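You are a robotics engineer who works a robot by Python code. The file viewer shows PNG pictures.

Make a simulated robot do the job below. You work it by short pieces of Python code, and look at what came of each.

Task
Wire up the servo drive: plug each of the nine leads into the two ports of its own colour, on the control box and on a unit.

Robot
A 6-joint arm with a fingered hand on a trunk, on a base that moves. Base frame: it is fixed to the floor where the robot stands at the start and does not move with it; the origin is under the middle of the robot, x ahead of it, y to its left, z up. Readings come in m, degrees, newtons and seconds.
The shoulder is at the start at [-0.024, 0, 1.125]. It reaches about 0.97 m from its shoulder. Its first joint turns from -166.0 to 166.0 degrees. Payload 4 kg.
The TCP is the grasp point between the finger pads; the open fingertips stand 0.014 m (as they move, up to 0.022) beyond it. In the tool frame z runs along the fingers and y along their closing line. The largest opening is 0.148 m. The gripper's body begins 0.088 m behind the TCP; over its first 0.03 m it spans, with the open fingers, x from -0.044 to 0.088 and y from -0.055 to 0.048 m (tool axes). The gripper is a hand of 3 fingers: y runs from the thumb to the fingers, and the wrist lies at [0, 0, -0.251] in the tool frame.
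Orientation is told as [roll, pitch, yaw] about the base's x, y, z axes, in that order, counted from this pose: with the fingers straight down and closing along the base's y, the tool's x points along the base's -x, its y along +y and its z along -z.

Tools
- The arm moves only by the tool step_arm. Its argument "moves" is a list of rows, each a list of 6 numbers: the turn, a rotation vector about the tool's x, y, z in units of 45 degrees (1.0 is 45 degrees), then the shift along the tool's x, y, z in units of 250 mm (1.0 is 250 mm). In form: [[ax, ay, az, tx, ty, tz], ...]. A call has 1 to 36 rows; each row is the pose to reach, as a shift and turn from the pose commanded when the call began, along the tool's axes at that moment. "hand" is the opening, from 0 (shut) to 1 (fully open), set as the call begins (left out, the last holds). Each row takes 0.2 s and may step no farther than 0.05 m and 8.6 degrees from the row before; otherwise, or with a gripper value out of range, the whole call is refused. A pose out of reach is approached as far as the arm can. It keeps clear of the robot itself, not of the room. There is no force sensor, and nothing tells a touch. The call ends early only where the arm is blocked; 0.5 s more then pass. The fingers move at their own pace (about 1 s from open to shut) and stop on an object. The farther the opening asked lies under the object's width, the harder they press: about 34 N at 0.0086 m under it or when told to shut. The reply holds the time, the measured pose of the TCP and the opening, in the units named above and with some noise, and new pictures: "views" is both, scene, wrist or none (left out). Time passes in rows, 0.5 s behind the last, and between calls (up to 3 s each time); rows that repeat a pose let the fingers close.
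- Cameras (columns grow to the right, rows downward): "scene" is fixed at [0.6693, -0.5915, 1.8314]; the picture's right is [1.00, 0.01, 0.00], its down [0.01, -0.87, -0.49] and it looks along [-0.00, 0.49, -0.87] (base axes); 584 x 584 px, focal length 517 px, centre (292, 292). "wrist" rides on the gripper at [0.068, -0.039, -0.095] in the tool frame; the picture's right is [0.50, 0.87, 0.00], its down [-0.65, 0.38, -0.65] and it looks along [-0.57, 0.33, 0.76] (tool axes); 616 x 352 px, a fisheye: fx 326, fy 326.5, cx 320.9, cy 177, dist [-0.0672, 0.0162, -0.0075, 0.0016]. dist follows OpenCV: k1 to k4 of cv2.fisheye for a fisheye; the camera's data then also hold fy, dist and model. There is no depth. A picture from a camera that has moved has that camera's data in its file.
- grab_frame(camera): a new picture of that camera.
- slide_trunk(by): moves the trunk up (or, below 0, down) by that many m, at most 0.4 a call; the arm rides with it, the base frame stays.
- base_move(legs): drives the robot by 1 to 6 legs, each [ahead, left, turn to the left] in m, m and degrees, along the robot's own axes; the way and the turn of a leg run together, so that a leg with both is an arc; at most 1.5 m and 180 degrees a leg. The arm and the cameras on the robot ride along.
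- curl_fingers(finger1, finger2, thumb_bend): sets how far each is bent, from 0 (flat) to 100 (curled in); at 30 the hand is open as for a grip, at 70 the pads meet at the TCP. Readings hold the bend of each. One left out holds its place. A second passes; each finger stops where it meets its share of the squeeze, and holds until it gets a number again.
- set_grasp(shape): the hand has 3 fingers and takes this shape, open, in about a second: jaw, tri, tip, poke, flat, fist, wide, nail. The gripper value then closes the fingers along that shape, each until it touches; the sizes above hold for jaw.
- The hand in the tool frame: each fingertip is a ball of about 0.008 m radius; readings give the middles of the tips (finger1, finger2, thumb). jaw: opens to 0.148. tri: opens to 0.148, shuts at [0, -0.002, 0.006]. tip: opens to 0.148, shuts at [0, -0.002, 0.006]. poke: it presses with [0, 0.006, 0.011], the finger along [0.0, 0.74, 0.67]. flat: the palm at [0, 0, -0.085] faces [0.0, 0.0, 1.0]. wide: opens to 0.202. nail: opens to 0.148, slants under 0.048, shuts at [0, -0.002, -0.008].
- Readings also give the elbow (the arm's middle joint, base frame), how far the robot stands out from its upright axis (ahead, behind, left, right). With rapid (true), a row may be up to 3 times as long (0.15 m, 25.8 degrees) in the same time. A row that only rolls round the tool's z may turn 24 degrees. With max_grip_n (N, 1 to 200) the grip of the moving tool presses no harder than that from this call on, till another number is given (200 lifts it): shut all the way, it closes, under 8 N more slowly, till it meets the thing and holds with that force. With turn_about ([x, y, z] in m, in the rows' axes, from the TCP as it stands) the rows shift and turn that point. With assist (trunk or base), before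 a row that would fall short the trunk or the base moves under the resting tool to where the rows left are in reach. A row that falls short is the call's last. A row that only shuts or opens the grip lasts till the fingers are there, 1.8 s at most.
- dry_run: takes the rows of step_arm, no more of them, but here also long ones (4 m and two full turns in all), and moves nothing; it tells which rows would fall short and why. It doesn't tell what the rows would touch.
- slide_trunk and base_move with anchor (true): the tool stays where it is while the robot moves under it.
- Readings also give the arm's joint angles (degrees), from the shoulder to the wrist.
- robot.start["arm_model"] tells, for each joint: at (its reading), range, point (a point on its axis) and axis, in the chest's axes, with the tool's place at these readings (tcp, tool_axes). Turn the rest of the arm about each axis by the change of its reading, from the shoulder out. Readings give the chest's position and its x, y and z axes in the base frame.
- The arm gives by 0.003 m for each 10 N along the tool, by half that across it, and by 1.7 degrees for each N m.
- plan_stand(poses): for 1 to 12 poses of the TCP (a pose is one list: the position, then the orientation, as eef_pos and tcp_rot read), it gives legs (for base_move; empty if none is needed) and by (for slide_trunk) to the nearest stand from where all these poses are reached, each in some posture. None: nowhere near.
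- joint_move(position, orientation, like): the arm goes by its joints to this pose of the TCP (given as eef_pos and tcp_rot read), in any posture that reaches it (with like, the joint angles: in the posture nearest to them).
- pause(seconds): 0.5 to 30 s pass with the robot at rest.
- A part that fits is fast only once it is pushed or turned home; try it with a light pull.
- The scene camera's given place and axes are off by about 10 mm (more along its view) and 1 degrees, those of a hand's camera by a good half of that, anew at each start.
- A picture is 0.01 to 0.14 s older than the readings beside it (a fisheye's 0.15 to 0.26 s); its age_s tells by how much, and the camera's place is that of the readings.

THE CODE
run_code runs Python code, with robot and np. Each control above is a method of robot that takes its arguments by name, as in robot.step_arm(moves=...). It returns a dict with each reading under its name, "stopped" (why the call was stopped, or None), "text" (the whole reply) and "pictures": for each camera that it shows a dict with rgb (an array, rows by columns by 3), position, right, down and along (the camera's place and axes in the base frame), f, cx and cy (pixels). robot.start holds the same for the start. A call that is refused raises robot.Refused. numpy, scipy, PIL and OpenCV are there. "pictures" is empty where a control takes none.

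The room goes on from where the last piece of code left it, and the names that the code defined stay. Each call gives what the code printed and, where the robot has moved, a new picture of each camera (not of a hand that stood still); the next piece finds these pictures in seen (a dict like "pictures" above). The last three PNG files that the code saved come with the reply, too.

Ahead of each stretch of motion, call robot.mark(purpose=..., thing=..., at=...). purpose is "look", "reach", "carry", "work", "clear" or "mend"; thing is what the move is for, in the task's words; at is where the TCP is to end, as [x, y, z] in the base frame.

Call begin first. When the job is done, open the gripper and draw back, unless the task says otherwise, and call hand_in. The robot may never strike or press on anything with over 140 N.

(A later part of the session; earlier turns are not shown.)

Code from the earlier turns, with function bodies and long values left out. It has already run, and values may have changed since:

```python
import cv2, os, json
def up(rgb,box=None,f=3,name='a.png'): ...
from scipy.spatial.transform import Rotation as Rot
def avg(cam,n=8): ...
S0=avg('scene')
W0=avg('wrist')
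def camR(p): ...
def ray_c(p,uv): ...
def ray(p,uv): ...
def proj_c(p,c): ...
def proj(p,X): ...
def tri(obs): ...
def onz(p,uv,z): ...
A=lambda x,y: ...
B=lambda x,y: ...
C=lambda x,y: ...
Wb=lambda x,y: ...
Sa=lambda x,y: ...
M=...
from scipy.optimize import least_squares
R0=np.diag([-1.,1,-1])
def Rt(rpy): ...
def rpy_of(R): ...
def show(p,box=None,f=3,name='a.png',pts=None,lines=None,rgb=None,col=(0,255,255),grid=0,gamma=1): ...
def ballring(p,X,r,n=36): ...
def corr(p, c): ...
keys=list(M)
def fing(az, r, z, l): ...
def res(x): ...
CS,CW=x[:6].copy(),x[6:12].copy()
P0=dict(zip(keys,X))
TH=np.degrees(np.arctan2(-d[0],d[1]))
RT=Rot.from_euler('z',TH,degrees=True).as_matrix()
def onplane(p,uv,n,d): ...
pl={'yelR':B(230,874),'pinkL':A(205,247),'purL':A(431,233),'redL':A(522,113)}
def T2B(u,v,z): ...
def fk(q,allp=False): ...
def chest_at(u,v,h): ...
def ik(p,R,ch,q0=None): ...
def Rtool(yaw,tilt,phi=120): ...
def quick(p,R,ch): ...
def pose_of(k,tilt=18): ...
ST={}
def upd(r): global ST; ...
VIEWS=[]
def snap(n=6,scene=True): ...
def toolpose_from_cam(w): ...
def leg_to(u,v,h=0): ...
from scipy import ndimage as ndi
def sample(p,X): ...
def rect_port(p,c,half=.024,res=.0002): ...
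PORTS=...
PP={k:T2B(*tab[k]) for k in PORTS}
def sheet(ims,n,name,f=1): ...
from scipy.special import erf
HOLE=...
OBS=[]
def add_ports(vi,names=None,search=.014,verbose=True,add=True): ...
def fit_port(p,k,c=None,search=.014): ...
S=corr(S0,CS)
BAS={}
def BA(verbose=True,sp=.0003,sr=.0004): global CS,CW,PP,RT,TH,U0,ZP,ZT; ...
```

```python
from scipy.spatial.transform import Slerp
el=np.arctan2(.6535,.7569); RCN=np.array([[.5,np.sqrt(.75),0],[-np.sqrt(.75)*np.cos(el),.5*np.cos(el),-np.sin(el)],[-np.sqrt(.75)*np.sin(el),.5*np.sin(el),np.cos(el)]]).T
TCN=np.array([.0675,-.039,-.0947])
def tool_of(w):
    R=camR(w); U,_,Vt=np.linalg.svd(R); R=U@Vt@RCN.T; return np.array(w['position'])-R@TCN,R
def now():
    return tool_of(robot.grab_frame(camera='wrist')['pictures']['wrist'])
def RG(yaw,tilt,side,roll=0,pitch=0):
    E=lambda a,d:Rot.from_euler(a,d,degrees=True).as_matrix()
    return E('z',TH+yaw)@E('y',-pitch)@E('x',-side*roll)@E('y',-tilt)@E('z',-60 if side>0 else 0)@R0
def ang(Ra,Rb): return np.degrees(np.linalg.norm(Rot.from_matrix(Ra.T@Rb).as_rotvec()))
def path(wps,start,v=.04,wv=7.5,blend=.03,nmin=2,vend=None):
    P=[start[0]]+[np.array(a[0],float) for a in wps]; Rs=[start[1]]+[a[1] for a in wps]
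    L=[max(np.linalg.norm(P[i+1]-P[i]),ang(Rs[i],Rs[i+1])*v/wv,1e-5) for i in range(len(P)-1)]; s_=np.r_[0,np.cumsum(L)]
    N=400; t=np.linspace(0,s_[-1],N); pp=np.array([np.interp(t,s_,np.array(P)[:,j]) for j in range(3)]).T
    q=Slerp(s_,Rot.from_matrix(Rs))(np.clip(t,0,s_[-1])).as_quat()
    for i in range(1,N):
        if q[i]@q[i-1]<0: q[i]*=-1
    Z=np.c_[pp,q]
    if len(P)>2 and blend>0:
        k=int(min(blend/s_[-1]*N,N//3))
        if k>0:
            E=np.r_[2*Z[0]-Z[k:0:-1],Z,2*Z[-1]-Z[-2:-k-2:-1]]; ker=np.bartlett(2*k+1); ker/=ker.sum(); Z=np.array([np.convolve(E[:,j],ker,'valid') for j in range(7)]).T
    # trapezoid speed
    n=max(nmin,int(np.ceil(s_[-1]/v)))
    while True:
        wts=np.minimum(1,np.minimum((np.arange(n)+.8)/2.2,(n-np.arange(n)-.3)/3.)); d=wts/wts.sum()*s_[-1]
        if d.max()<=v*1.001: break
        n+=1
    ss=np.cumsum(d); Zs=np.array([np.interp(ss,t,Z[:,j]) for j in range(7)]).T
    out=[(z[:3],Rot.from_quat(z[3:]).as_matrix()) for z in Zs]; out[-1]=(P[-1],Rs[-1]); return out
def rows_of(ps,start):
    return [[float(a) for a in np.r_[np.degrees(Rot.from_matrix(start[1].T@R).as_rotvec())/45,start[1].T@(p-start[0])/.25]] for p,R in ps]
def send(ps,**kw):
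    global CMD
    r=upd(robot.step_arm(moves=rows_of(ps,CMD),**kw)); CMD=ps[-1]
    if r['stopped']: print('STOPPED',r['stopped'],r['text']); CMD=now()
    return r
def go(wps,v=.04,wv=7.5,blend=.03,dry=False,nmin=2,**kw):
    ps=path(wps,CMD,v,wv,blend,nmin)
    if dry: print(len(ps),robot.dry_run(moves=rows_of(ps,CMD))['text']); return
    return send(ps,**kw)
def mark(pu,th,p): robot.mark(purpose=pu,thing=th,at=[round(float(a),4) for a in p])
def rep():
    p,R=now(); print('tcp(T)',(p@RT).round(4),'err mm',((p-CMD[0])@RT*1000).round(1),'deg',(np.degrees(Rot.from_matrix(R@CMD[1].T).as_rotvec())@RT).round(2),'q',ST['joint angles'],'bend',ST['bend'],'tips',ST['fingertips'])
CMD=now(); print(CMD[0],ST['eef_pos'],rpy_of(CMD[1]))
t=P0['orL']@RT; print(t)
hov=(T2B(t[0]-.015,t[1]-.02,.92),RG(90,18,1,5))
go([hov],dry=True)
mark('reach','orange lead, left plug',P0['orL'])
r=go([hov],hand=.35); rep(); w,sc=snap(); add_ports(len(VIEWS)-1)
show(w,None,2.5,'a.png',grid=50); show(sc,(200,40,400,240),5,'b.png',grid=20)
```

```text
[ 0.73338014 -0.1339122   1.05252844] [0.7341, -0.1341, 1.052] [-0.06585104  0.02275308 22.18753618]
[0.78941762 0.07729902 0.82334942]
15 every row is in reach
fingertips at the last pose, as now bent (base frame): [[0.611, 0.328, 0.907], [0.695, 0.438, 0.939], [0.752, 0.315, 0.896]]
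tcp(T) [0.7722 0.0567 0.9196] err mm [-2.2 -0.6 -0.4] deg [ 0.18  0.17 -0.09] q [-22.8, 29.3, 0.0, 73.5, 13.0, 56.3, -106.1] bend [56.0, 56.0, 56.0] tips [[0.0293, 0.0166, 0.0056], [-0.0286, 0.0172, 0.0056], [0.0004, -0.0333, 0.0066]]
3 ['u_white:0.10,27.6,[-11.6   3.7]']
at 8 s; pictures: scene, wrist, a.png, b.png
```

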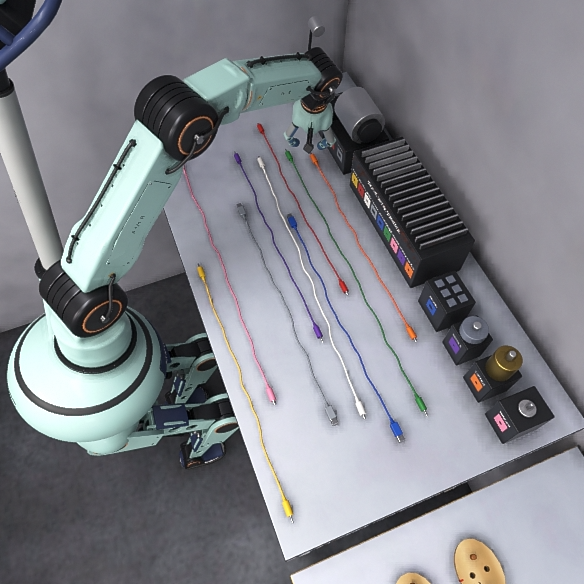

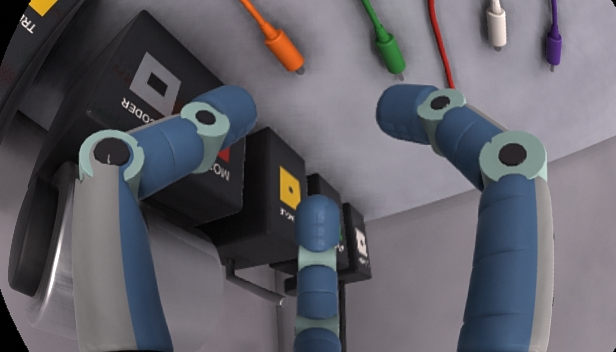

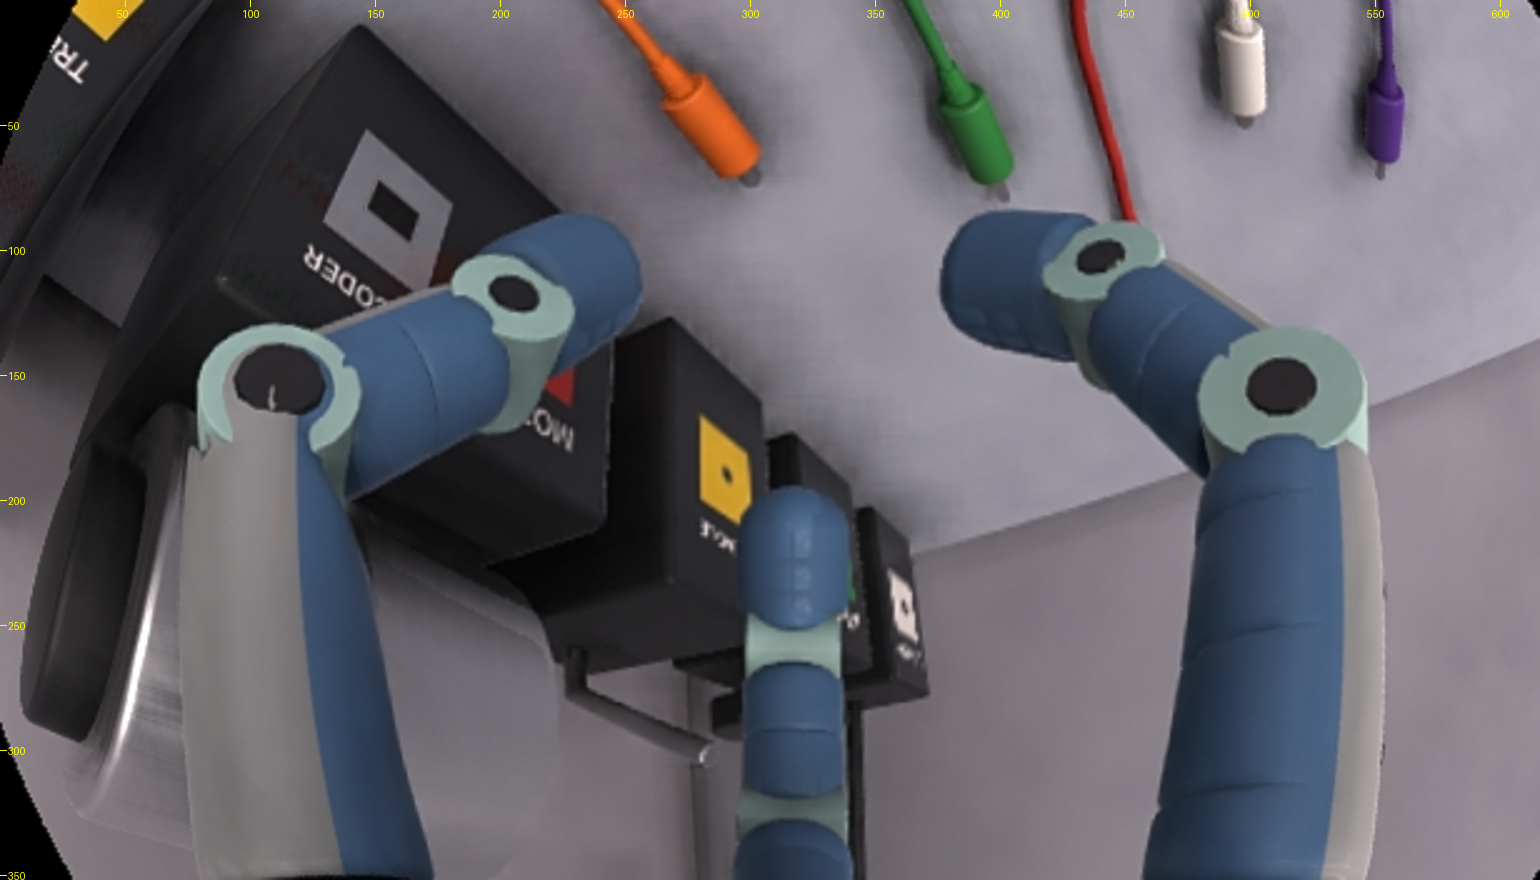

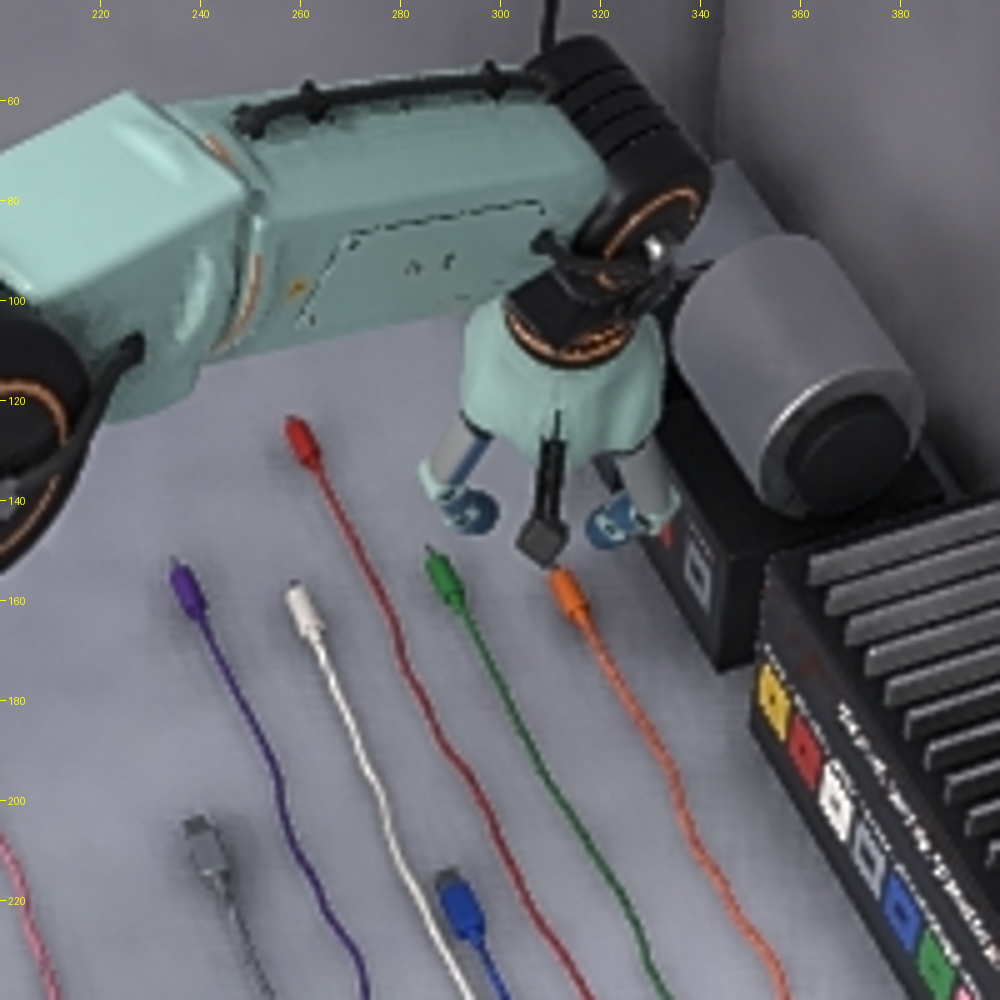

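```python
OBS[:]=[o for o in OBS if o[0]!=3]
for k,uv in {'u_grey':Wb(393,211),'u_yel':Wb(727,475),'u_white':Wb(905,608),'orL':Wb(712,126),'grL':Wb(977,135),'whL':Wb(1242,72),'purL':Wb(1385,122)}.items(): OBS.append((3,k,np.array(uv),.8))
for k,uv in pl.items(): OBS.append((-1,k,np.array(uv),.4))
BA()
add_ports(3,['u_grey','u_yel','u_white'],search=.005,verbose=2)
BA(); print({k:(v*1000).round(2) for k,v in BAS['dv'].items()})
W=corr(VIEWS[3][0],CW)
def sq(k): return proj(W,np.array([PP[k]+a*.015*RT[:,1]+[0,0,b*.015] for a,b in[(1,1),(1,-1),(-1,-1),(-1,1),(1,1)]]))
show(W,None,2.5,'a.png',pts=[proj(W,P0[k])[0] for k in('orL','grL','whL','purL')],lines=[sq(k) for k in('u_grey','u_red','u_yel','u_white','u_green','c_yel')],gamma=.8)
```

```text
rms 0.71 CS [-0.0021 -0.0018  0.0016 -0.0052 -0.0118 -0.0144] CW [ 0.0083 -0.0021  0.0127 -0.0066  0.0063 -0.0147] sd [0.0021 0.0044 0.0024 0.0015 0.0021 0.0021]
TH 23.37 U0 0.8395 ZP 0.8566 ZA 0.8170 [0.0027 0.0022 0.0047 0.0048]
{'u_pink': -0.7065, 'u_or': -0.6211, 'u_pur': -0.5357, 'u_bl': -0.4403, 'c_or': -0.3402, 'c_pur': -0.305, 'c_pink': -0.2702, 'c_green': -0.2351, 'c_bl': -0.2002, 'c_grey': -0.1653, 'c_wh': -0.1302, 'c_red': -0.0953, 'c_yel': -0.0604, 'u_grey': 0.0299, 'u_red': 0.0778, 'u_yel': 0.1631, 'u_green': 0.2439, 'u_white': 0.3179}
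3 ['u_grey(x):0.16,29.3,[-0.5 -1.1]', 'u_yel(x):0.16,28.1,[-1.2  1.4]', 'u_white:0.10,27.5,[-7.2  4.7]']
rms 0.93 CS [-0.0054 -0.0007  0.0023 -0.004  -0.0102 -0.0118] CW [ 0.0091 -0.0021  0.0114 -0.0056  0.0058 -0.0127] sd [0.0022 0.0044 0.0026 0.0017 0.0023 0.0024]
TH 23.16 U0 0.8389 ZP 0.8573 ZA 0.8183 [0.0031 0.0023 0.0048 0.0049]
{'u_pink': -0.7032, 'u_or': -0.618, 'u_pur': -0.5327, 'u_bl': -0.4374, 'c_or': -0.3375, 'c_pur': -0.3023, 'c_pink': -0.2675, 'c_green': -0.2324, 'c_bl': -0.1975, 'c_grey': -0.1626, 'c_wh': -0.1275, 'c_red': -0.0926, 'c_yel': -0.0577, 'u_grey': 0.0327, 'u_red': 0.0806, 'u_yel': 0.166, 'u_green': 0.2466, 'u_white': 0.3204}
{0: array([ 0.22,  0.25,  0.04, -0.2 ,  0.85, -0.34]), 1: array([-0.38,  0.19, -0.18, -0.31, -0.36,  0.02]), 2: array([ 0.07, -0.43, -0.02,  0.32, -0.22,  2.29]), 3: array([ 0.  , -0.12,  0.16,  0.18,  0.12, -0.18])}
at 8 s; pictures: a.png
```

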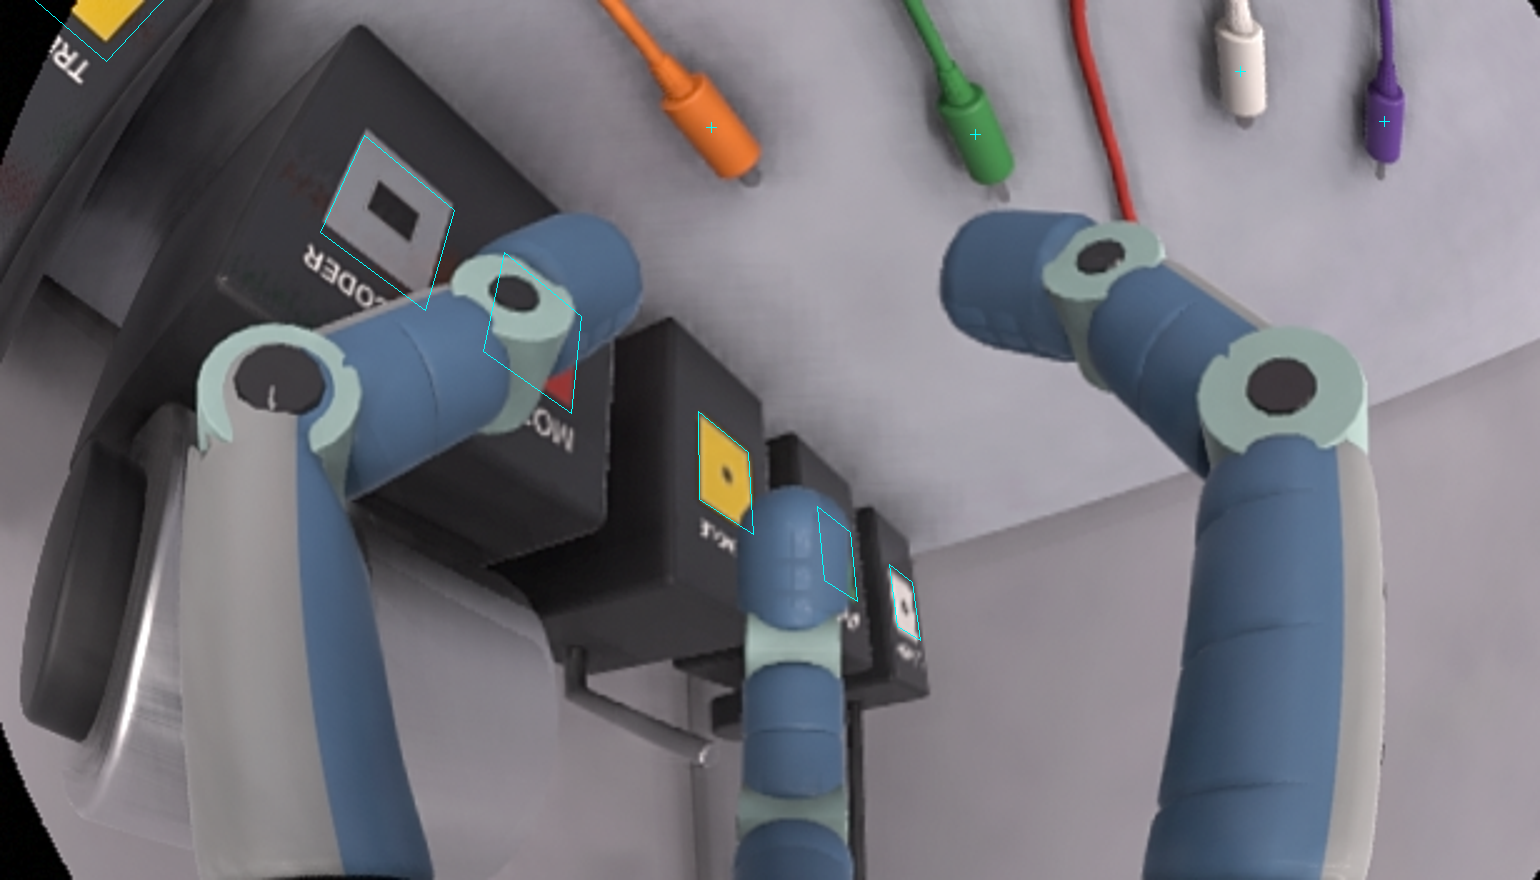

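```python
OBS[:]=[o for o in OBS if not(o[0]==3 and o[1]=='u_white')]; OBS.append((3,'u_white',np.array(Wb(905,608)),.5))
OBS[:]=[o for o in OBS if not(o[0]==3 and o[1] in('u_grey','u_yel'))]; OBS+= [(3,'u_grey',np.array(Wb(393,211)),.5),(3,'u_yel',np.array(Wb(727,475)),.5)]
STAND={0:0,1:0,2:1,3:1}
def camtool(cw,intr=None):
    p=dict(W0); p['position']=TCN.copy(); p['right'],p['down'],p['along']=RCN.T; return corr(p,cw)
FING=[([-.0714,.0413,.0056],318.0),([-.0286,.0172,.0056],317.8),([-.055,.0318,-.035],316.9)]
def BA2(stand=True,intr=True,sp=.0003,sr=.0004,commit=False,fing=True):
    global CS,CW,TH,RT,U0,ZP,PP
    pk=sorted({o[1] for o in OBS if o[1] not in PORTS}); vs=sorted({o[0] for o in OBS if o[0]>=0}); ns=max(STAND.values())
    x0=np.r_[CS,np.zeros(6),np.radians(TH),U0,ZP,BAS['ZA'],[(PP[k]@RT)[1] for k in PORTS],np.array([P0[k][:2] for k in pk]).ravel(),np.zeros(6*len(vs)),np.zeros(3*ns),np.zeros(5)]
    npk=len(pk); grp={v:[o for o in OBS if o[0]==v] for v in [-1]+vs}; i0=34+2*npk; i1=i0+6*len(vs)
    def pts(x):
        Rz=Rot.from_euler('z',x[12]).as_matrix(); d={k:Rz@np.array([x[13],x[16+i],x[14]]) for i,k in enumerate(PORTS)}
        d.update({k:np.r_[x[34+2*i:36+2*i],x[15]] for i,k in enumerate(pk)}); return d
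    def ii(p,x): p['f']=p['f']*(1+x[-5]); p['fy']=p['fy']*(1+x[-5]); p['cx']=p['cx']+x[-4]*100; p['cy']=p['cy']+x[-3]*100; p['dist']=p['dist']+[x[-2],0,0,0]; return p
    def f(x,det=False):
        d=pts(x); r=[]; dv=x[i0:i1].reshape(-1,6); so=np.r_[np.zeros(3),x[i1:i1+3*ns]].reshape(-1,3)
        for v,os_ in grp.items():
            X=np.array([d[o[1]] for o in os_])
            if v<0: p=corr(S0,x[:6]); p['f']=p['f']*(1+x[-1])
            else:
                p=ii(corr(VIEWS[v][0],x[6:12]+dv[vs.index(v)]),x); a=so[STAND[v]]; X=(X-[.3,-.12,0])@Rot.from_euler('z',a[2]).as_matrix().T+[.3+a[0],-.12+a[1],0]
            r.append(((proj(p,X)-np.array([o[2] for o in os_]))/np.array([o[3] for o in os_])[:,None]).ravel())
            if det: print(v,{o[1]:tuple(np.round(e*o[3],1).tolist()) for o,e in zip(os_,r[-1].reshape(-1,2)) if abs(e).max()>1.5})
        r.append(x[:6]/np.array([.008,.008,.015,.015,.015,.015])); r.append(x[6:12]/np.array([.005,.005,.008,.009,.009,.009])); r.append((dv/np.array([sp]*3+[sr]*3)).ravel())
        r.append(so[1:].ravel()/(.01 if stand else 1e-5)); r.append(x[-5:]/(np.array([.01,.03,.03,.01,.01]) if intr else 1e-5))
        if fing: r.append((proj(ii(camtool(x[6:12]),x),np.array([a[0] for a in FING]))[:,0]-[a[1] for a in FING])/.5)
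        return np.concatenate(r)
    o=least_squares(f,x0,x_scale=.001); x=o.x; sd=np.sqrt(np.diag(np.linalg.inv(o.jac.T@o.jac)))
    print('cost %.1f n %d'%(o.cost,len(o.fun)),'CS',x[:6].round(4),'CW',x[6:12].round(4),'sd',sd[6:12].round(4)); print('  TH %.2f U0 %.4f ZP %.4f ZA %.4f'%(np.degrees(x[12]),x[13],x[14],x[15]),sd[12:16].round(4),'stand',x[i1:i1+3*ns].round(4),'intr',x[-5:].round(4),sd[-5:].round(4),'pitch',(x[28]-x[20])/8); f(x,True)
    if commit:
        CS,CW=x[:6].copy(),x[6:12].copy(); TH=np.degrees(x[12]); RT=Rot.from_euler('z',x[12]).as_matrix(); U0,ZP=x[13],x[14]; BAS['ZA']=x[15]; d=pts(x); PP={k:d[k] for k in PORTS}; P0.update(d)
    return x
for a,b in[(0,0),(1,0),(0,1),(1,1)]: print('--',a,b); BA2(a,b)
```

```text
-- 0 0
cost 84.2 n 243 CS [-0.0024  0.0116 -0.0027 -0.0002 -0.0076 -0.0123] CW [ 0.0004 -0.0058  0.0125 -0.0074  0.0064 -0.011 ] sd [0.0003 0.0037 0.0019 0.001  0.0015 0.0015]
  TH 23.05 U0 0.8441 ZP 0.8527 ZA 0.8122 [0.0018 0.001  0.004  0.0041] stand [0. 0. 0.] intr [ 0. -0.  0. -0. -0.] [0. 0. 0. 0. 0.] pitch 0.0352610379051875
-1 {'greyL': (-0.2, 0.8)}
0 {'yelL': (-0.7, 0.0), 'grR': (0.7, -0.1), 'grL': (0.8, -0.2)}
1 {}
2 {'u_pink': (-0.1, -0.4), 'u_grey': (-0.3, -0.0), 'yelL': (1.4, 0.5)}
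3 {'u_white': (1.4, -2.0), 'u_grey': (-0.4, 1.4), 'u_yel': (0.7, -0.9)}
-- 1 0
cost 46.7 n 243 CS [-0.0064  0.0063 -0.0037 -0.0004 -0.0084 -0.0026] CW [ 0.0009  0.0044  0.0039 -0.001   0.0052 -0.0058] sd [0.0003 0.0039 0.0024 0.0013 0.0017 0.0017]
  TH 22.54 U0 0.8383 ZP 0.8662 ZA 0.8279 [0.0023 0.002  0.0044 0.0046] stand [0.0061 0.0003 0.0067] intr [-0. -0.  0. -0. -0.] [0. 0. 0. 0. 0.] pitch 0.03486640773037171
-1 {'greyL': (-0.2, 0.8)}
0 {'greyL': (0.4, 0.6), 'grL': (0.7, 0.0)}
1 {}
2 {}
3 {'u_white': (1.3, -1.3), 'u_grey': (-0.8, 1.3)}
-- 0 1
cost 77.8 n 243 CS [-0.0032  0.0067  0.0084 -0.0021 -0.0066 -0.013 ] CW [ 0.0002 -0.0035  0.0097 -0.0103  0.0031 -0.0115] sd [0.0003 0.0037 0.0024 0.0024 0.0041 0.0015]
  TH 23.07 U0 0.8440 ZP 0.8566 ZA 0.8164 [0.0019 0.0011 0.0042 0.0043] stand [0. 0. 0.] intr [ 0.0067 -0.0145  0.0015 -0.0062 -0.0084] [0.0028 0.0116 0.0068 0.002  0.0066] pitch 0.03509076097942871
-1 {'greyL': (-0.1, 0.8)}
0 {'grR': (0.6, -0.1), 'grL': (0.9, -0.2)}
1 {}
2 {'u_grey': (-0.3, -0.0)}
3 {'u_white': (1.4, -2.0), 'u_grey': (-0.5, 1.6), 'u_yel': (0.6, -0.9)}
-- 1 1
cost 44.2 n 243 CS [-0.0053  0.0082 -0.0036  0.0007 -0.0091 -0.0014] CW [ 0.0009  0.0053  0.0075 -0.0014  0.0065 -0.0048] sd [0.0004 0.0039 0.003  0.0028 0.0046 0.0018]
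  TH 22.44 U0 0.8399 ZP 0.8646 ZA 0.8265 [0.0025 0.0023 0.0045 0.0046] stand [0.006  0.0007 0.0077] intr [-0.0071  0.0042  0.0099  0.0033 -0.0021] [0.0036 0.0127 0.0071 0.0024 0.0069] pitch 0.035017569506904975
-1 {'greyL': (-0.1, 0.8)}
0 {'greyL': (0.5, 0.6), 'grL': (0.7, 0.1)}
1 {'u_pur': (-0.3, 0.2)}
2 {}
3 {'u_white': (1.2, -1.2), 'u_grey': (-0.8, 1.1)}
at 8 s; pictures: none, as the robot has not moved
```

```python
x=BA2(1,0,commit=False)
def pin_rz(cw,uv,az,l):
    p=camtool(cw); a=np.radians(az); n=np.array([-np.sin(a),np.cos(a),0]); X=onplane(p,uv,n,l)[0]; return np.array([X@[np.cos(a),np.sin(a),0],X[2]])
PINS={('th',30):(Wb(212,378),Wb(269,193)),('th',56):(Wb(279,378),Wb(514,293)),('f1',30):(Wb(1378,384),Wb(1313,192)),('f1',56):(Wb(1281,386),Wb(1100,256))}
for cw in (np.array([0.001,0,0,0,.004,-.006]),x[6:12]):
    for (f_,b),(k_,d_) in PINS.items():
        az,l=(-90,.0095) if f_=='th' else (30,-.0095); K=pin_rz(cw,k_,az,l); D=pin_rz(cw,d_,az,l); T=np.array([.082 if b==30 else .0335,.006])
        print(f_,b,'K',(K*1000).round(1),'D',(D*1000).round(1),'KD %.1f DT %.1f'%(np.linalg.norm(K-D)*1000,np.linalg.norm(D-T)*1000),'slants',np.degrees(np.arctan2(K[0]-D[0],D[1]-K[1])).round(),np.degrees(np.arctan2(D[0]-T[0],T[1]-D[1])).round())
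w=VIEWS[3][0]; p=camtool(x[6:12]); p['rgb']=w['rgb']
show(p,(60,60,580,352),3,'a.png',lines=[ballring(p,np.array(t),.008) for t in ST['fingertips']],gamma=.7,grid=20)
```

```text
cost 46.7 n 243 CS [-0.0064  0.0063 -0.0037 -0.0004 -0.0084 -0.0026] CW [ 0.0009  0.0044  0.0039 -0.001   0.0052 -0.0058] sd [0.0003 0.0039 0.0024 0.0013 0.0017 0.0017]
  TH 22.54 U0 0.8383 ZP 0.8662 ZA 0.8279 [0.0023 0.002  0.0044 0.0046] stand [0.0061 0.0003 0.0067] intr [-0. -0.  0. -0. -0.] [0. 0. 0. 0. 0.] pitch 0.03486640773037171
-1 {'greyL': (-0.2, 0.8)}
0 {'greyL': (0.4, 0.6), 'grL': (0.7, 0.0)}
1 {}
2 {}
3 {'u_white': (1.3, -1.3), 'u_grey': (-0.8, 1.3)}
th 30 K [ 69.2 -45.1] D [ 81.6 -13.9] KD 33.6 DT 19.9 slants -22.0 -1.0
th 56 K [ 62.8 -41.2] D [ 44.7 -12.2] KD 34.1 DT 21.4 slants 32.0 32.0
f1 30 K [ 69.5 -45.3] D [ 81.3 -12.1] KD 35.2 DT 18.1 slants -19.0 -2.0
f1 56 K [ 60.3 -40.1] D [50.6 -6.7] KD 34.8 DT 21.3 slants 16.0 54.0
th 30 K [ 63.5 -49.3] D [ 74.8 -20.9] KD 30.6 DT 27.8 slants -22.0 -15.0
th 56 K [ 57.7 -45.8] D [ 41.2 -19.4] KD 31.1 DT 26.6 slants 32.0 17.0
f1 30 K [ 63.9 -49.6] D [ 74.6 -19.3] KD 32.1 DT 26.4 slants -19.0 -16.0
f1 56 K [ 55.5 -44.9] D [ 46.7 -14.4] KD 31.7 DT 24.3 slants 16.0 33.0
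at 8 s; pictures: a.png
```

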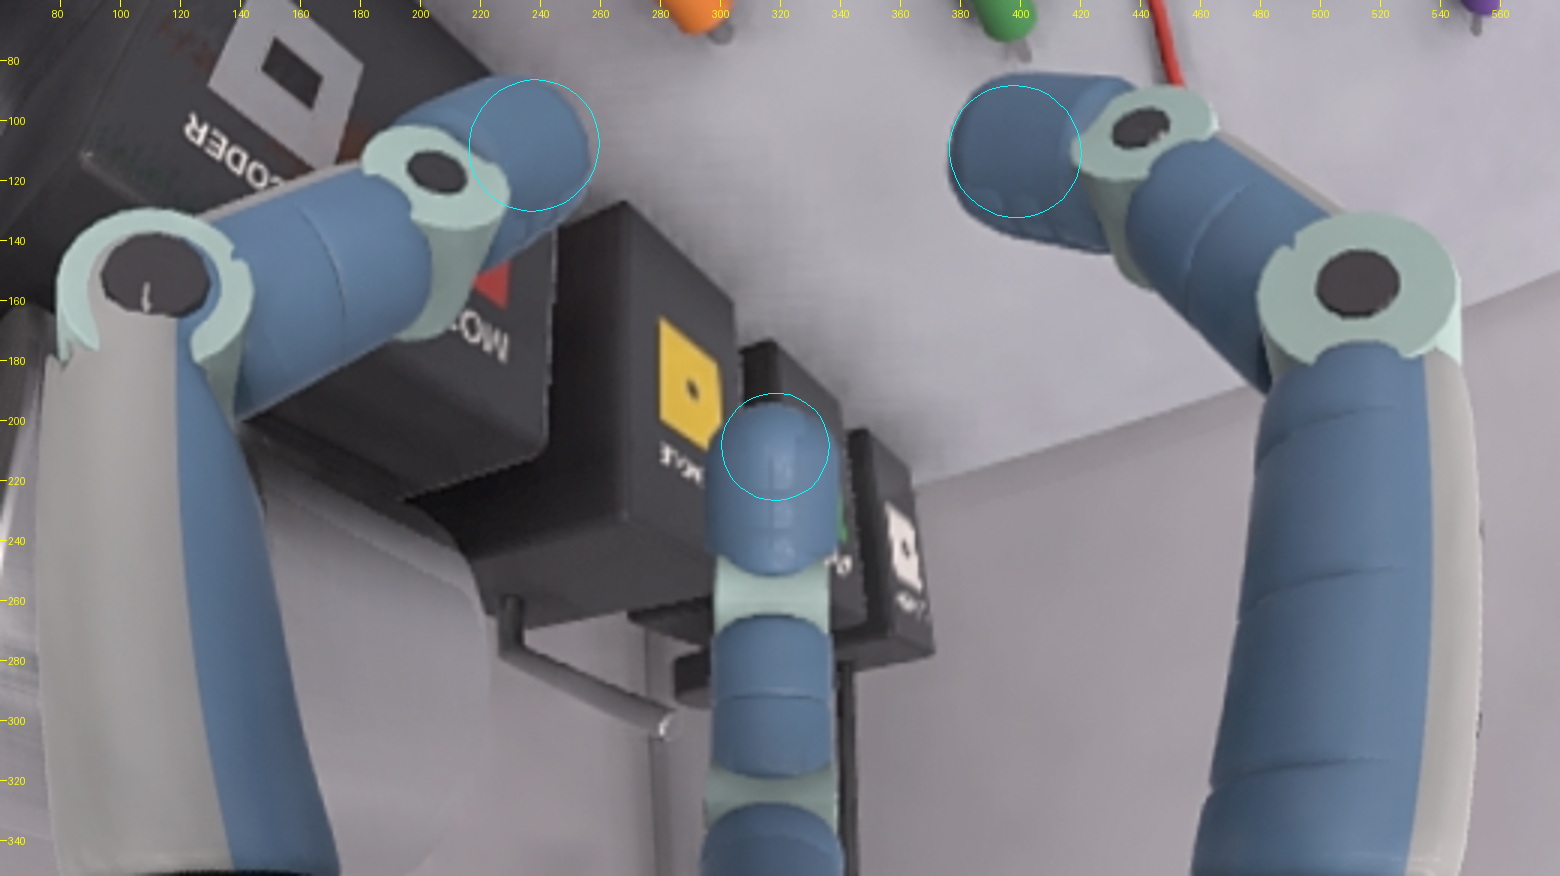

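```python
mark('reach','orange lead, left plug',P0['orL'])
r=upd(robot.curl_fingers(finger1=62,finger2=62,thumb_bend=100)); print(r['text']); rep()
w,sc=snap(); STAND[len(VIEWS)-1]=1
CWX=x[6:12].copy()
p=camtool(CWX); p['rgb']=w['rgb']
show(p,None,2.5,'a.png',lines=[ballring(p,np.array(t),.008) for t in ST['fingertips']],gamma=.7,grid=20); show(sc,(270,90,360,180),10,'b.png',grid=20,gamma=.8)
```

```text
clock: 8.8
eef_pos: [0.6872, 0.358, 0.9193]
tcp_rot: [13.5, -13.3, 52.5]
finger_gap: 0.0359
shape: fingers
bend: [62.0, 62.0, 100.0]
fingertips: [[0.0201, 0.0104, 0.0058], [-0.0198, 0.0112, 0.006], [-0.0004, 0.029, -0.0378]]
joint angles: [-22.8, 29.2, 0.0, 73.7, 13.1, 56.2, -106.2]
elbow: [0.4694, 0.0408, 1.2599]
trunk travel left (down, up): [-0.145, 0.172]
robot x, y, heading: [0.2974, -0.1214, 22.2]
stands out: [0.584, 0.316, 0.349, 0.26]
chest position: [0.2357, -0.1461, 1.0017]
chest axes: [[0.9075, 0.3705, -0.1977], [-0.378, 0.9258, 0.0], [0.183, 0.0747, 0.9803]]
tcp(T) [0.7718 0.0589 0.9198] err mm [-2.4 -0.5 -0.2] deg [ 0.24  0.11 -0.11] q [-22.8, 29.2, 0.0, 73.7, 13.1, 56.2, -106.2] bend [62.0, 62.0, 100.0] tips [[0.0201, 0.0104, 0.0058], [-0.0198, 0.0112, 0.006], [-0.0004, 0.029, -0.0378]]
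at 9 s; pictures: scene, wrist, a.png, b.png
```

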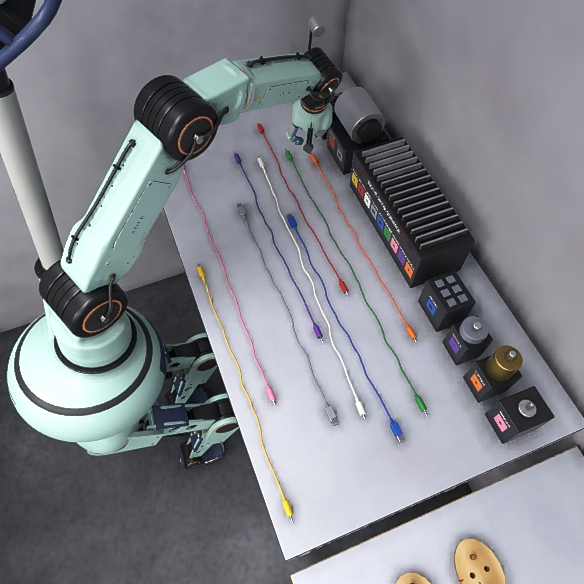

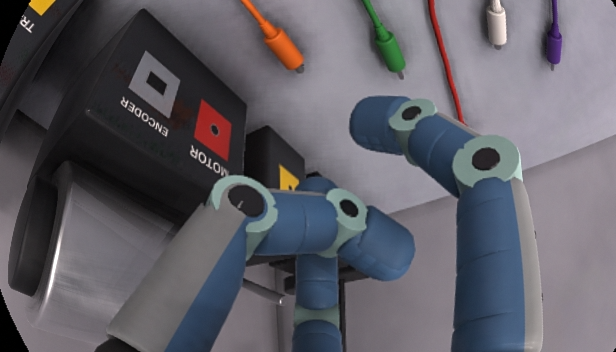

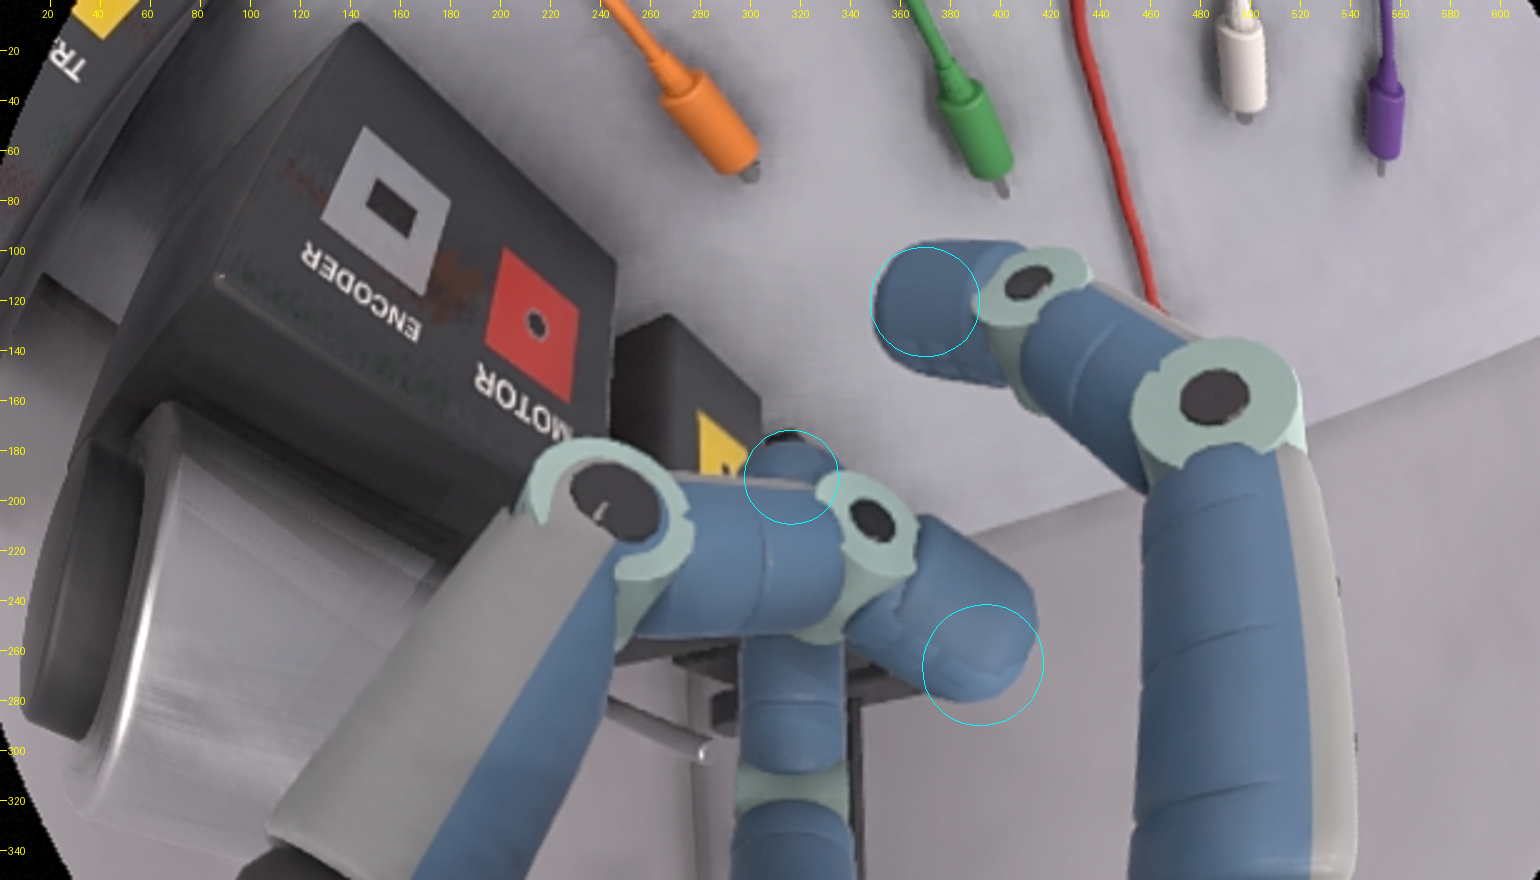

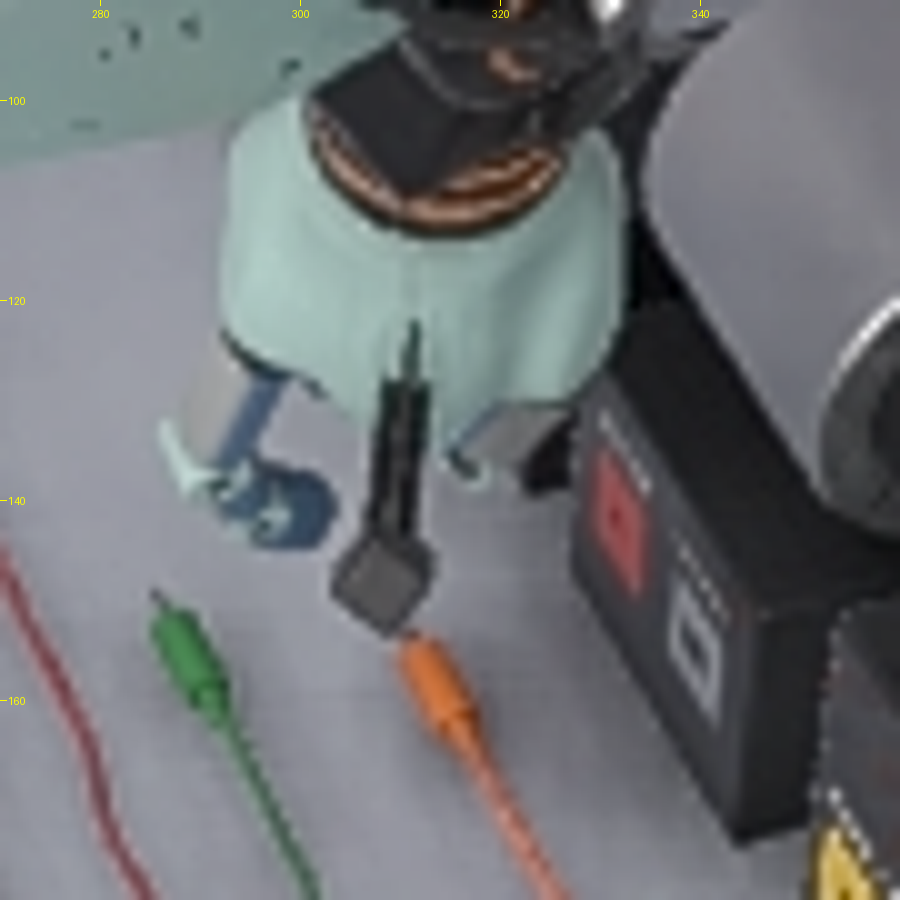

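```python
def pin_center(w,uv,rad):
    g=w['f32'].mean(2); x0,y0=int(uv[0]),int(uv[1]); r_=rad+4; sub=g[y0-r_:y0+r_+1,x0-r_:x0+r_+1]
    dark=np.percentile(sub[r_-2:r_+3,r_-2:r_+3],50); big=cv2.resize(sub,None,fx=6,fy=6,interpolation=cv2.INTER_CUBIC); rgb=cv2.resize(w['f32'][y0-r_:y0+r_+1,x0-r_:x0+r_+1],None,fx=6,fy=6,interpolation=cv2.INTER_CUBIC)
    m=(rgb[...,2]<np.percentile(rgb[r_*6-12:r_*6+18,r_*6-12:r_*6+18,2],50)+32); m=ndi.binary_fill_holes(ndi.binary_closing(m,iterations=6)); lab,n=ndi.label(ndi.binary_opening(m,iterations=8)); m=lab==lab[r_*6+3,r_*6+3]; cy,cx=ndi.center_of_mass(m)
    return np.array([x0-r_+(cx+.5)/6,y0-r_+(cy+.5)/6])
PINS={('th',0):(Wb(212,378),Wb(269,193),2),('th',3):(Wb(279,378),Wb(514,293),2),('th',4):(Wb(615,502),Wb(872,520),2),('f1',0):(Wb(1378,384),Wb(1313,192),0),('f1',3):(Wb(1281,386),Wb(1100,256),0),('f1',4):(Wb(1214,396),Wb(1028,283),0)}
for k,(a,b,i) in list(PINS.items()):
    a2=pin_center(VIEWS[k[1]][0],a,19); b2=pin_center(VIEWS[k[1]][0],b,10); print(k,(a2-a).round(1),(b2-b).round(1))
    PINS[k]=(a2 if np.abs(a2-a).max()<1.5 else np.array(a),b2 if np.abs(b2-b).max()<1.5 else np.array(b),i)
def fres(y,det=False):
    cw=np.r_[y[0],y[1],y[2],y[3],y[4],y[5]]; r=[]
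    for j,f_ in enumerate(('th','f1')):
        az,l=(-90,y[6]) if f_=='th' else (30,-y[7]); KD=[];DT=[];BK=[]
        for (ff,vi),(a,b,i) in PINS.items():
            if ff!=f_: continue
            K=pin_rz(cw,a,az,l*y[12]); D=pin_rz(cw,b,az,l); t=np.array(VIEWS[vi][0]['st']['fingertips'][i]); T=np.array([t@[np.cos(np.radians(az)),np.sin(np.radians(az)),0],t[2]])
            KD.append(np.linalg.norm(K-D)); DT.append(np.linalg.norm(D-T)); BK.append(np.linalg.norm(K-y[8+2*j:10+2*j]))
            if det: print(f_,vi,'K',(K*1000).round(1),'D',(D*1000).round(1),'T',(T*1000).round(1),'BK %.1f KD %.1f DT %.1f'%(BK[-1]*1000,KD[-1]*1000,DT[-1]*1000),'slants',np.degrees(np.arctan2(K[0]-D[0],D[1]-K[1])).round(),np.degrees(np.arctan2(D[0]-T[0],T[1]-D[1])).round())
        r+=list((KD-np.mean(KD))/.0002)+list((DT-np.mean(DT))/.0004)+list((BK-np.mean(BK))/.0002)
    r+=list((proj(camtool(cw),np.array([a[0] for a in FING]))[:,0]-[a[1] for a in FING])/.5)
    r+=list((cw-np.r_[0,0,0,-.001,.005,-.006])/[.005,.005,.008,.003,.003,.003])+[(y[6]-.0095)/.0012,(y[7]-.0095)/.0012,(y[6]-y[7])/.0005,(y[8]-y[10])/.001,(y[9]-y[11])/.001,(y[8]-.035)/.005,(y[9]+.1)/.01,(y[12]-1.08)/.08]
    return np.array(r)
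o=least_squares(fres,np.r_[CWX,.0095,.0095,.035,-.1,.035,-.1,1.05],x_scale=.001); print(o.cost,o.x.round(4),np.sqrt(np.diag(np.linalg.inv(o.jac.T@o.jac))).round(4)); fres(o.x,True); YF=o.x
```

```text
('th', 0) [ 0.9 -0.1] [0.9 0.3]
('th', 3) [0.8 0.7] [0.1 0.4]
('th', 4) [ 1.1 -0.2] [0.5 0.2]
('f1', 0) [-0.2 -0.2] [0.1 0.3]
('f1', 3) [0.1 0.4] [-0.1  0.4]
('f1', 4) [0.  0.7] [-0.1 -0.1]
3.507625967655924 [ 1.4000e-03  2.8000e-03  2.6000e-03 -5.0000e-04  2.5000e-03 -3.0000e-03
  9.5000e-03  9.5000e-03  3.7100e-02 -9.1900e-02  3.6900e-02 -9.1800e-02
  1.0931e+00] [0.0004 0.0006 0.0012 0.0029 0.0026 0.0022 0.0009 0.0009 0.0008 0.0035
 0.0013 0.0034 0.05  ]
th 0 K [ 64.8 -48.2] D [ 76.8 -17.8] T [82.2  6.1] BK 51.8 KD 32.6 DT 24.5 slants -22.0 -13.0
th 3 K [ 58.7 -44.8] D [ 42.1 -16.7] T [33.3  6.6] BK 51.9 KD 32.6 DT 24.9 slants 31.0 21.0
th 4 K [ 24.2 -41.7] D [ -6.  -28.8] T [-29.  -37.8] BK 51.8 KD 32.8 DT 24.7 slants 67.0 111.0
f1 0 K [ 65.5 -49. ] D [ 76.9 -17.5] T [81.3  5.4] BK 51.5 KD 33.5 DT 23.3 slants -20.0 -11.0
f1 3 K [ 57.  -44.4] D [ 48.2 -12.3] T [33.7  5.6] BK 51.5 KD 33.3 DT 23.0 slants 15.0 39.0
f1 4 K [ 50.7 -42.2] D [ 38.7 -11.1] T [22.6  5.8] BK 51.6 KD 33.3 DT 23.3 slants 21.0 44.0
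at 9 s; pictures: none, as the robot has not moved
```

```python
def plate_corners(p,k,c=None,minpts=12):
    # sub-pixel edges of the plate in the rectified picture -> 4 corners (pixels)
    c=PP[k] if c is None else c; res_=.00015; im,X=rect_port(p,c,.021,res_); n=im.shape[0]; g=(np.arange(n)-(n-1)/2)*res_
    a,b=np.meshgrid(g,g); ring=(np.maximum(abs(a),abs(b))<.012)&(np.maximum(abs(a),abs(b))>.008); fg=np.median(im[ring],0)
    lines=[]
    for side in range(4):
        I=np.rot90(im,side); pts=[]
        for t in np.linspace(-.012,.012,25):
            j=int(round(t/res_+(n-1)/2)); col=I[:,j-2:j+3].mean(1); col=col[:n//2]; gg=g[:n//2]
            d=np.linalg.norm(col-fg,axis=1); sm=ndi.gaussian_filter1d(d,2); gr=-np.gradient(sm); m=(gg>-.0178)&(gg<-.0122); i=np.where(m)[0][gr[m].argmax()]
            pw=max(int(1.5*np.linalg.norm(c-p['position'])/p['f']/res_),8); lo,hi=max(i-pw,0),min(i+pw,len(d)-1)
            inn,out=col[hi],col[lo]
            if np.linalg.norm(inn-fg)>.25*np.linalg.norm(fg) or out.max()>.75*fg.max() or np.linalg.norm(inn-out)<25: continue
            wv=np.array([.5,.6,.3]); al=((col[lo:hi+1]-out)@wv)/((inn-out)@wv); pts.append((t,gg[hi]+res_/2-np.clip(al,-.1,1.1).sum()*res_))
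        if len(pts)<minpts: return None
        pts=np.array(pts); o=least_squares(lambda q:q[0]+q[1]*pts[:,0]-pts[:,1],[np.median(pts[:,1]),0],loss='cauchy',f_scale=.00015)
        if np.median(abs(o.fun))>.0003: return None
        lines.append(o.x)
    # back to (a,b): rot90 by side turns the image counter-clockwise
    L=[]
    for side,(q0,q1) in enumerate(lines):
        P=np.array([[-.01,q0-.01*q1],[.01,q0+.01*q1]])
        for _ in range(side): P=np.c_[-P[:,1],P[:,0]]
        L.append(np.cross(np.r_[P[0],1],np.r_[P[1],1]))
    out={}
    for i in range(4):
        h=np.cross(L[i],L[(i+1)%4]); a_,b_=h[:2]/h[2]; out[(int(-np.sign(a_)),int(-np.sign(b_)))]=proj(p,c-a_*RT[:,1]-b_*np.array([0,0,1.]))[0]
    return out if len(out)==4 else None
COR=[]; CUR=1; HS=.015
def add_corners(vi,names,sig=.25,guess=None):
    p=corr(VIEWS[vi][0],CW); got=[]
    for k in names:
        uv0=proj(p,PP[k])[0]
        if not(8<uv0[0]<608 and 8<uv0[1]<344): continue
        uv,rms,hs,sc,Xc=fit_port(p,k,search=.008)
        if rms>.13: continue
        c=plate_corners(p,k,Xc)
        if c:
            COR[:]=[o for o in COR if not(o[0]==vi and o[1]==k)]; OBS[:]=[o for o in OBS if not(o[0]==vi and o[1]==k)]
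            COR.extend((vi,k,uv,sig,ab) for ab,uv in c.items()); got.append(k)
    return got
SO={}
def BA3(det=False,sp=.0002,sr=.0003,intr=False):
    global CS,CW,TH,RT,U0,ZP,PP,HS
    AL=[o+((0,0),) for o in OBS]+COR
    pk=sorted({o[1] for o in OBS if o[1] not in PORTS}); vs=sorted({o[0] for o in AL if o[0]>=0}); sts=sorted({STAND[v] for v in vs}-{CUR})
    x0=np.r_[CS,CW,np.radians(TH),U0,ZP,BAS['ZA'],[(PP[k]@RT)[1] for k in PORTS],np.array([P0[k][:2] for k in pk]).ravel(),np.zeros(6*len(vs)),np.array([SO.get(a,np.zeros(3)) for a in sts]).ravel(),np.zeros(3),HS]
    npk=len(pk); i0=34+2*npk; i1=i0+6*len(vs); idx={k:i for i,k in enumerate(PORTS+pk)}; G={}
    for v in [-1]+vs:
        os_=[o for o in AL if o[0]==v]; G[v]=(np.array([idx[o[1]] for o in os_]),np.array([o[2] for o in os_]),np.array([o[3] for o in os_]),np.array([o[4] for o in os_],float),os_)
    def pts(x):
        c,s_=np.cos(x[12]),np.sin(x[12]); Rz=np.array([[c,-s_,0],[s_,c,0],[0,0,1]])
        return np.r_[np.c_[np.full(18,x[13]),x[16:34],np.full(18,x[14])]@Rz.T,np.c_[x[34:i0].reshape(-1,2),np.full(npk,x[15])]],Rz
    def f(x,det=False):
        D,Rz=pts(x); r=[]; dv=x[i0:i1].reshape(-1,6); so=x[i1:-4].reshape(-1,3)
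        for v,(ix,uv,sg,ab,os_) in G.items():
            X=D[ix]+x[-1]*(ab[:,:1]*Rz[:,1]+ab[:,1:]*[0,0,1.])
            if v<0: p=corr(S0,x[:6])
            else:
                p=corr(VIEWS[v][0],x[6:12]+dv[vs.index(v)]); p['f']=p['f']*(1+x[-4]); p['fy']=p['fy']*(1+x[-4]); p['cx']=p['cx']+100*x[-3]; p['cy']=p['cy']+100*x[-2]
                if STAND[v]!=CUR: a=so[sts.index(STAND[v])]; X=(X-[.3,-.12,0])@Rot.from_euler('z',a[2]).as_matrix().T+[.3+a[0],-.12+a[1],0]
            e=proj(p,X)-uv; r.append((e/sg[:,None]).ravel())
            if det and v>=det-1: print(v,'rms px %.2f'%np.sqrt((e**2).mean()),{(o[1],o[4]):tuple(np.round(q,1).tolist()) for o,q in zip(os_,e) if abs(q).max()>2.5*o[3]},(dv[vs.index(v)]*1000).round(1) if v>=0 else '')
        r.append(x[:6]/np.array([.008,.008,.015,.015,.015,.015])); r.append((x[6:12]-[.0014,.0028,.0026,0,0,0])/np.array([.0006,.0008,.0012,.009,.009,.009])); r.append((dv/np.array([sp]*3+[sr]*3)).ravel())
        r.append(so.ravel()/.01); r.append([(x[-1]-.015)/.0003]); r.append(x[-4:-1]/(np.array([.01,.03,.03]) if intr else 1e-5))
        r.append((proj(camtool(x[6:12]),np.array([a[0] for a in FING]))[:,0]-[a[1] for a in FING])/.5)
        return np.concatenate(r)
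    o=least_squares(f,x0,x_scale=.001,loss='soft_l1',f_scale=2,max_nfev=25); x=o.x; sd=np.sqrt(np.diag(np.linalg.inv(o.jac.T@o.jac)))
    print('cost %.1f n %d'%(o.cost,len(o.fun)),'CW',x[6:12].round(4),'sd',sd[6:12].round(4)); print('  TH %.2f U0 %.4f ZP %.4f ZA %.4f'%(np.degrees(x[12]),x[13],x[14],x[15]),sd[12:16].round(4),'stand',x[i1:-4].round(4),'intr',x[-4:-1].round(4),'HS %.5f'%x[-1],'pitch %.5f'%((x[28]-x[20])/8))
    if det: f(x,det)
    if intr: return
    CS,CW=x[:6].copy(),x[6:12].copy(); TH=np.degrees(x[12]); D,RT=pts(x); U0,ZP=x[13],x[14]; BAS['ZA']=x[15]; HS=x[-1]; PP={k:D[idx[k]] for k in PORTS}; P0.update({k:D[i] for k,i in idx.items()}); SO.update(dict(zip(sts,x[i1:-4].reshape(-1,3))))
CW=np.r_[YF[:3],CWX[3:]]; BA3()
print(add_corners(3,['u_grey']),add_corners(4,['u_grey','u_red']),add_corners(2,PORTS))
BA3(det=1); BA3(intr=True)
```

```text
cost 46.2 n 242 CW [ 0.0011  0.003   0.0034 -0.0019  0.0037 -0.0056] sd [0.0002 0.0008 0.001  0.0012 0.0012 0.0013]
  TH 22.91 U0 0.8422 ZP 0.8658 ZA 0.8274 [0.0014 0.0009 0.0012 0.0012] stand [-0.0061 -0.0007 -0.0063] intr [-0. -0.  0.] HS 0.01500 pitch 0.03488
[] ['u_grey', 'u_red'] ['u_pink', 'u_pur', 'u_bl']
cost 67.8 n 282 CW [ 0.0009  0.0031  0.0041  0.0006  0.0052 -0.0045] sd [0.0002 0.0008 0.0011 0.0012 0.0012 0.0014]
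  TH 22.89 U0 0.8417 ZP 0.8645 ZA 0.8266 [0.0015 0.0009 0.0012 0.0013] stand [-0.0072  0.0001 -0.0076] intr [ 0. -0.  0.] HS 0.01456 pitch 0.03485
0 rms px 0.21 {} [ 0.2  0.1 -0.  -0.2  0.3  0. ]
1 rms px 0.17 {} [-0.2  0.1 -0.3 -0.3 -0.4 -0.1]
2 rms px 0.13 {} [ 0.  -0.7  0.8  0.4 -0.1  0.4]
3 rms px 0.71 {('u_white', (0, 0)): (1.5, -1.3)} [ 0.  -0.2 -0.1  0.2  0.1 -0.1]
4 rms px 0.28 {} [-0.   0.4  0.  -0.   0.1 -0.2]
cost 67.3 n 282 CW [ 0.001   0.0032  0.0042 -0.0007  0.0051 -0.0042] sd [0.0004 0.0008 0.0014 0.002  0.0029 0.0015]
  TH 22.86 U0 0.8416 ZP 0.8644 ZA 0.8266 [0.0017 0.0009 0.0012 0.0013] stand [-0.0073  0.0001 -0.0076] intr [-0.0004 -0.0007  0.0052] HS 0.01457 pitch 0.03485
at 9 s; pictures: none, as the robot has not moved
```

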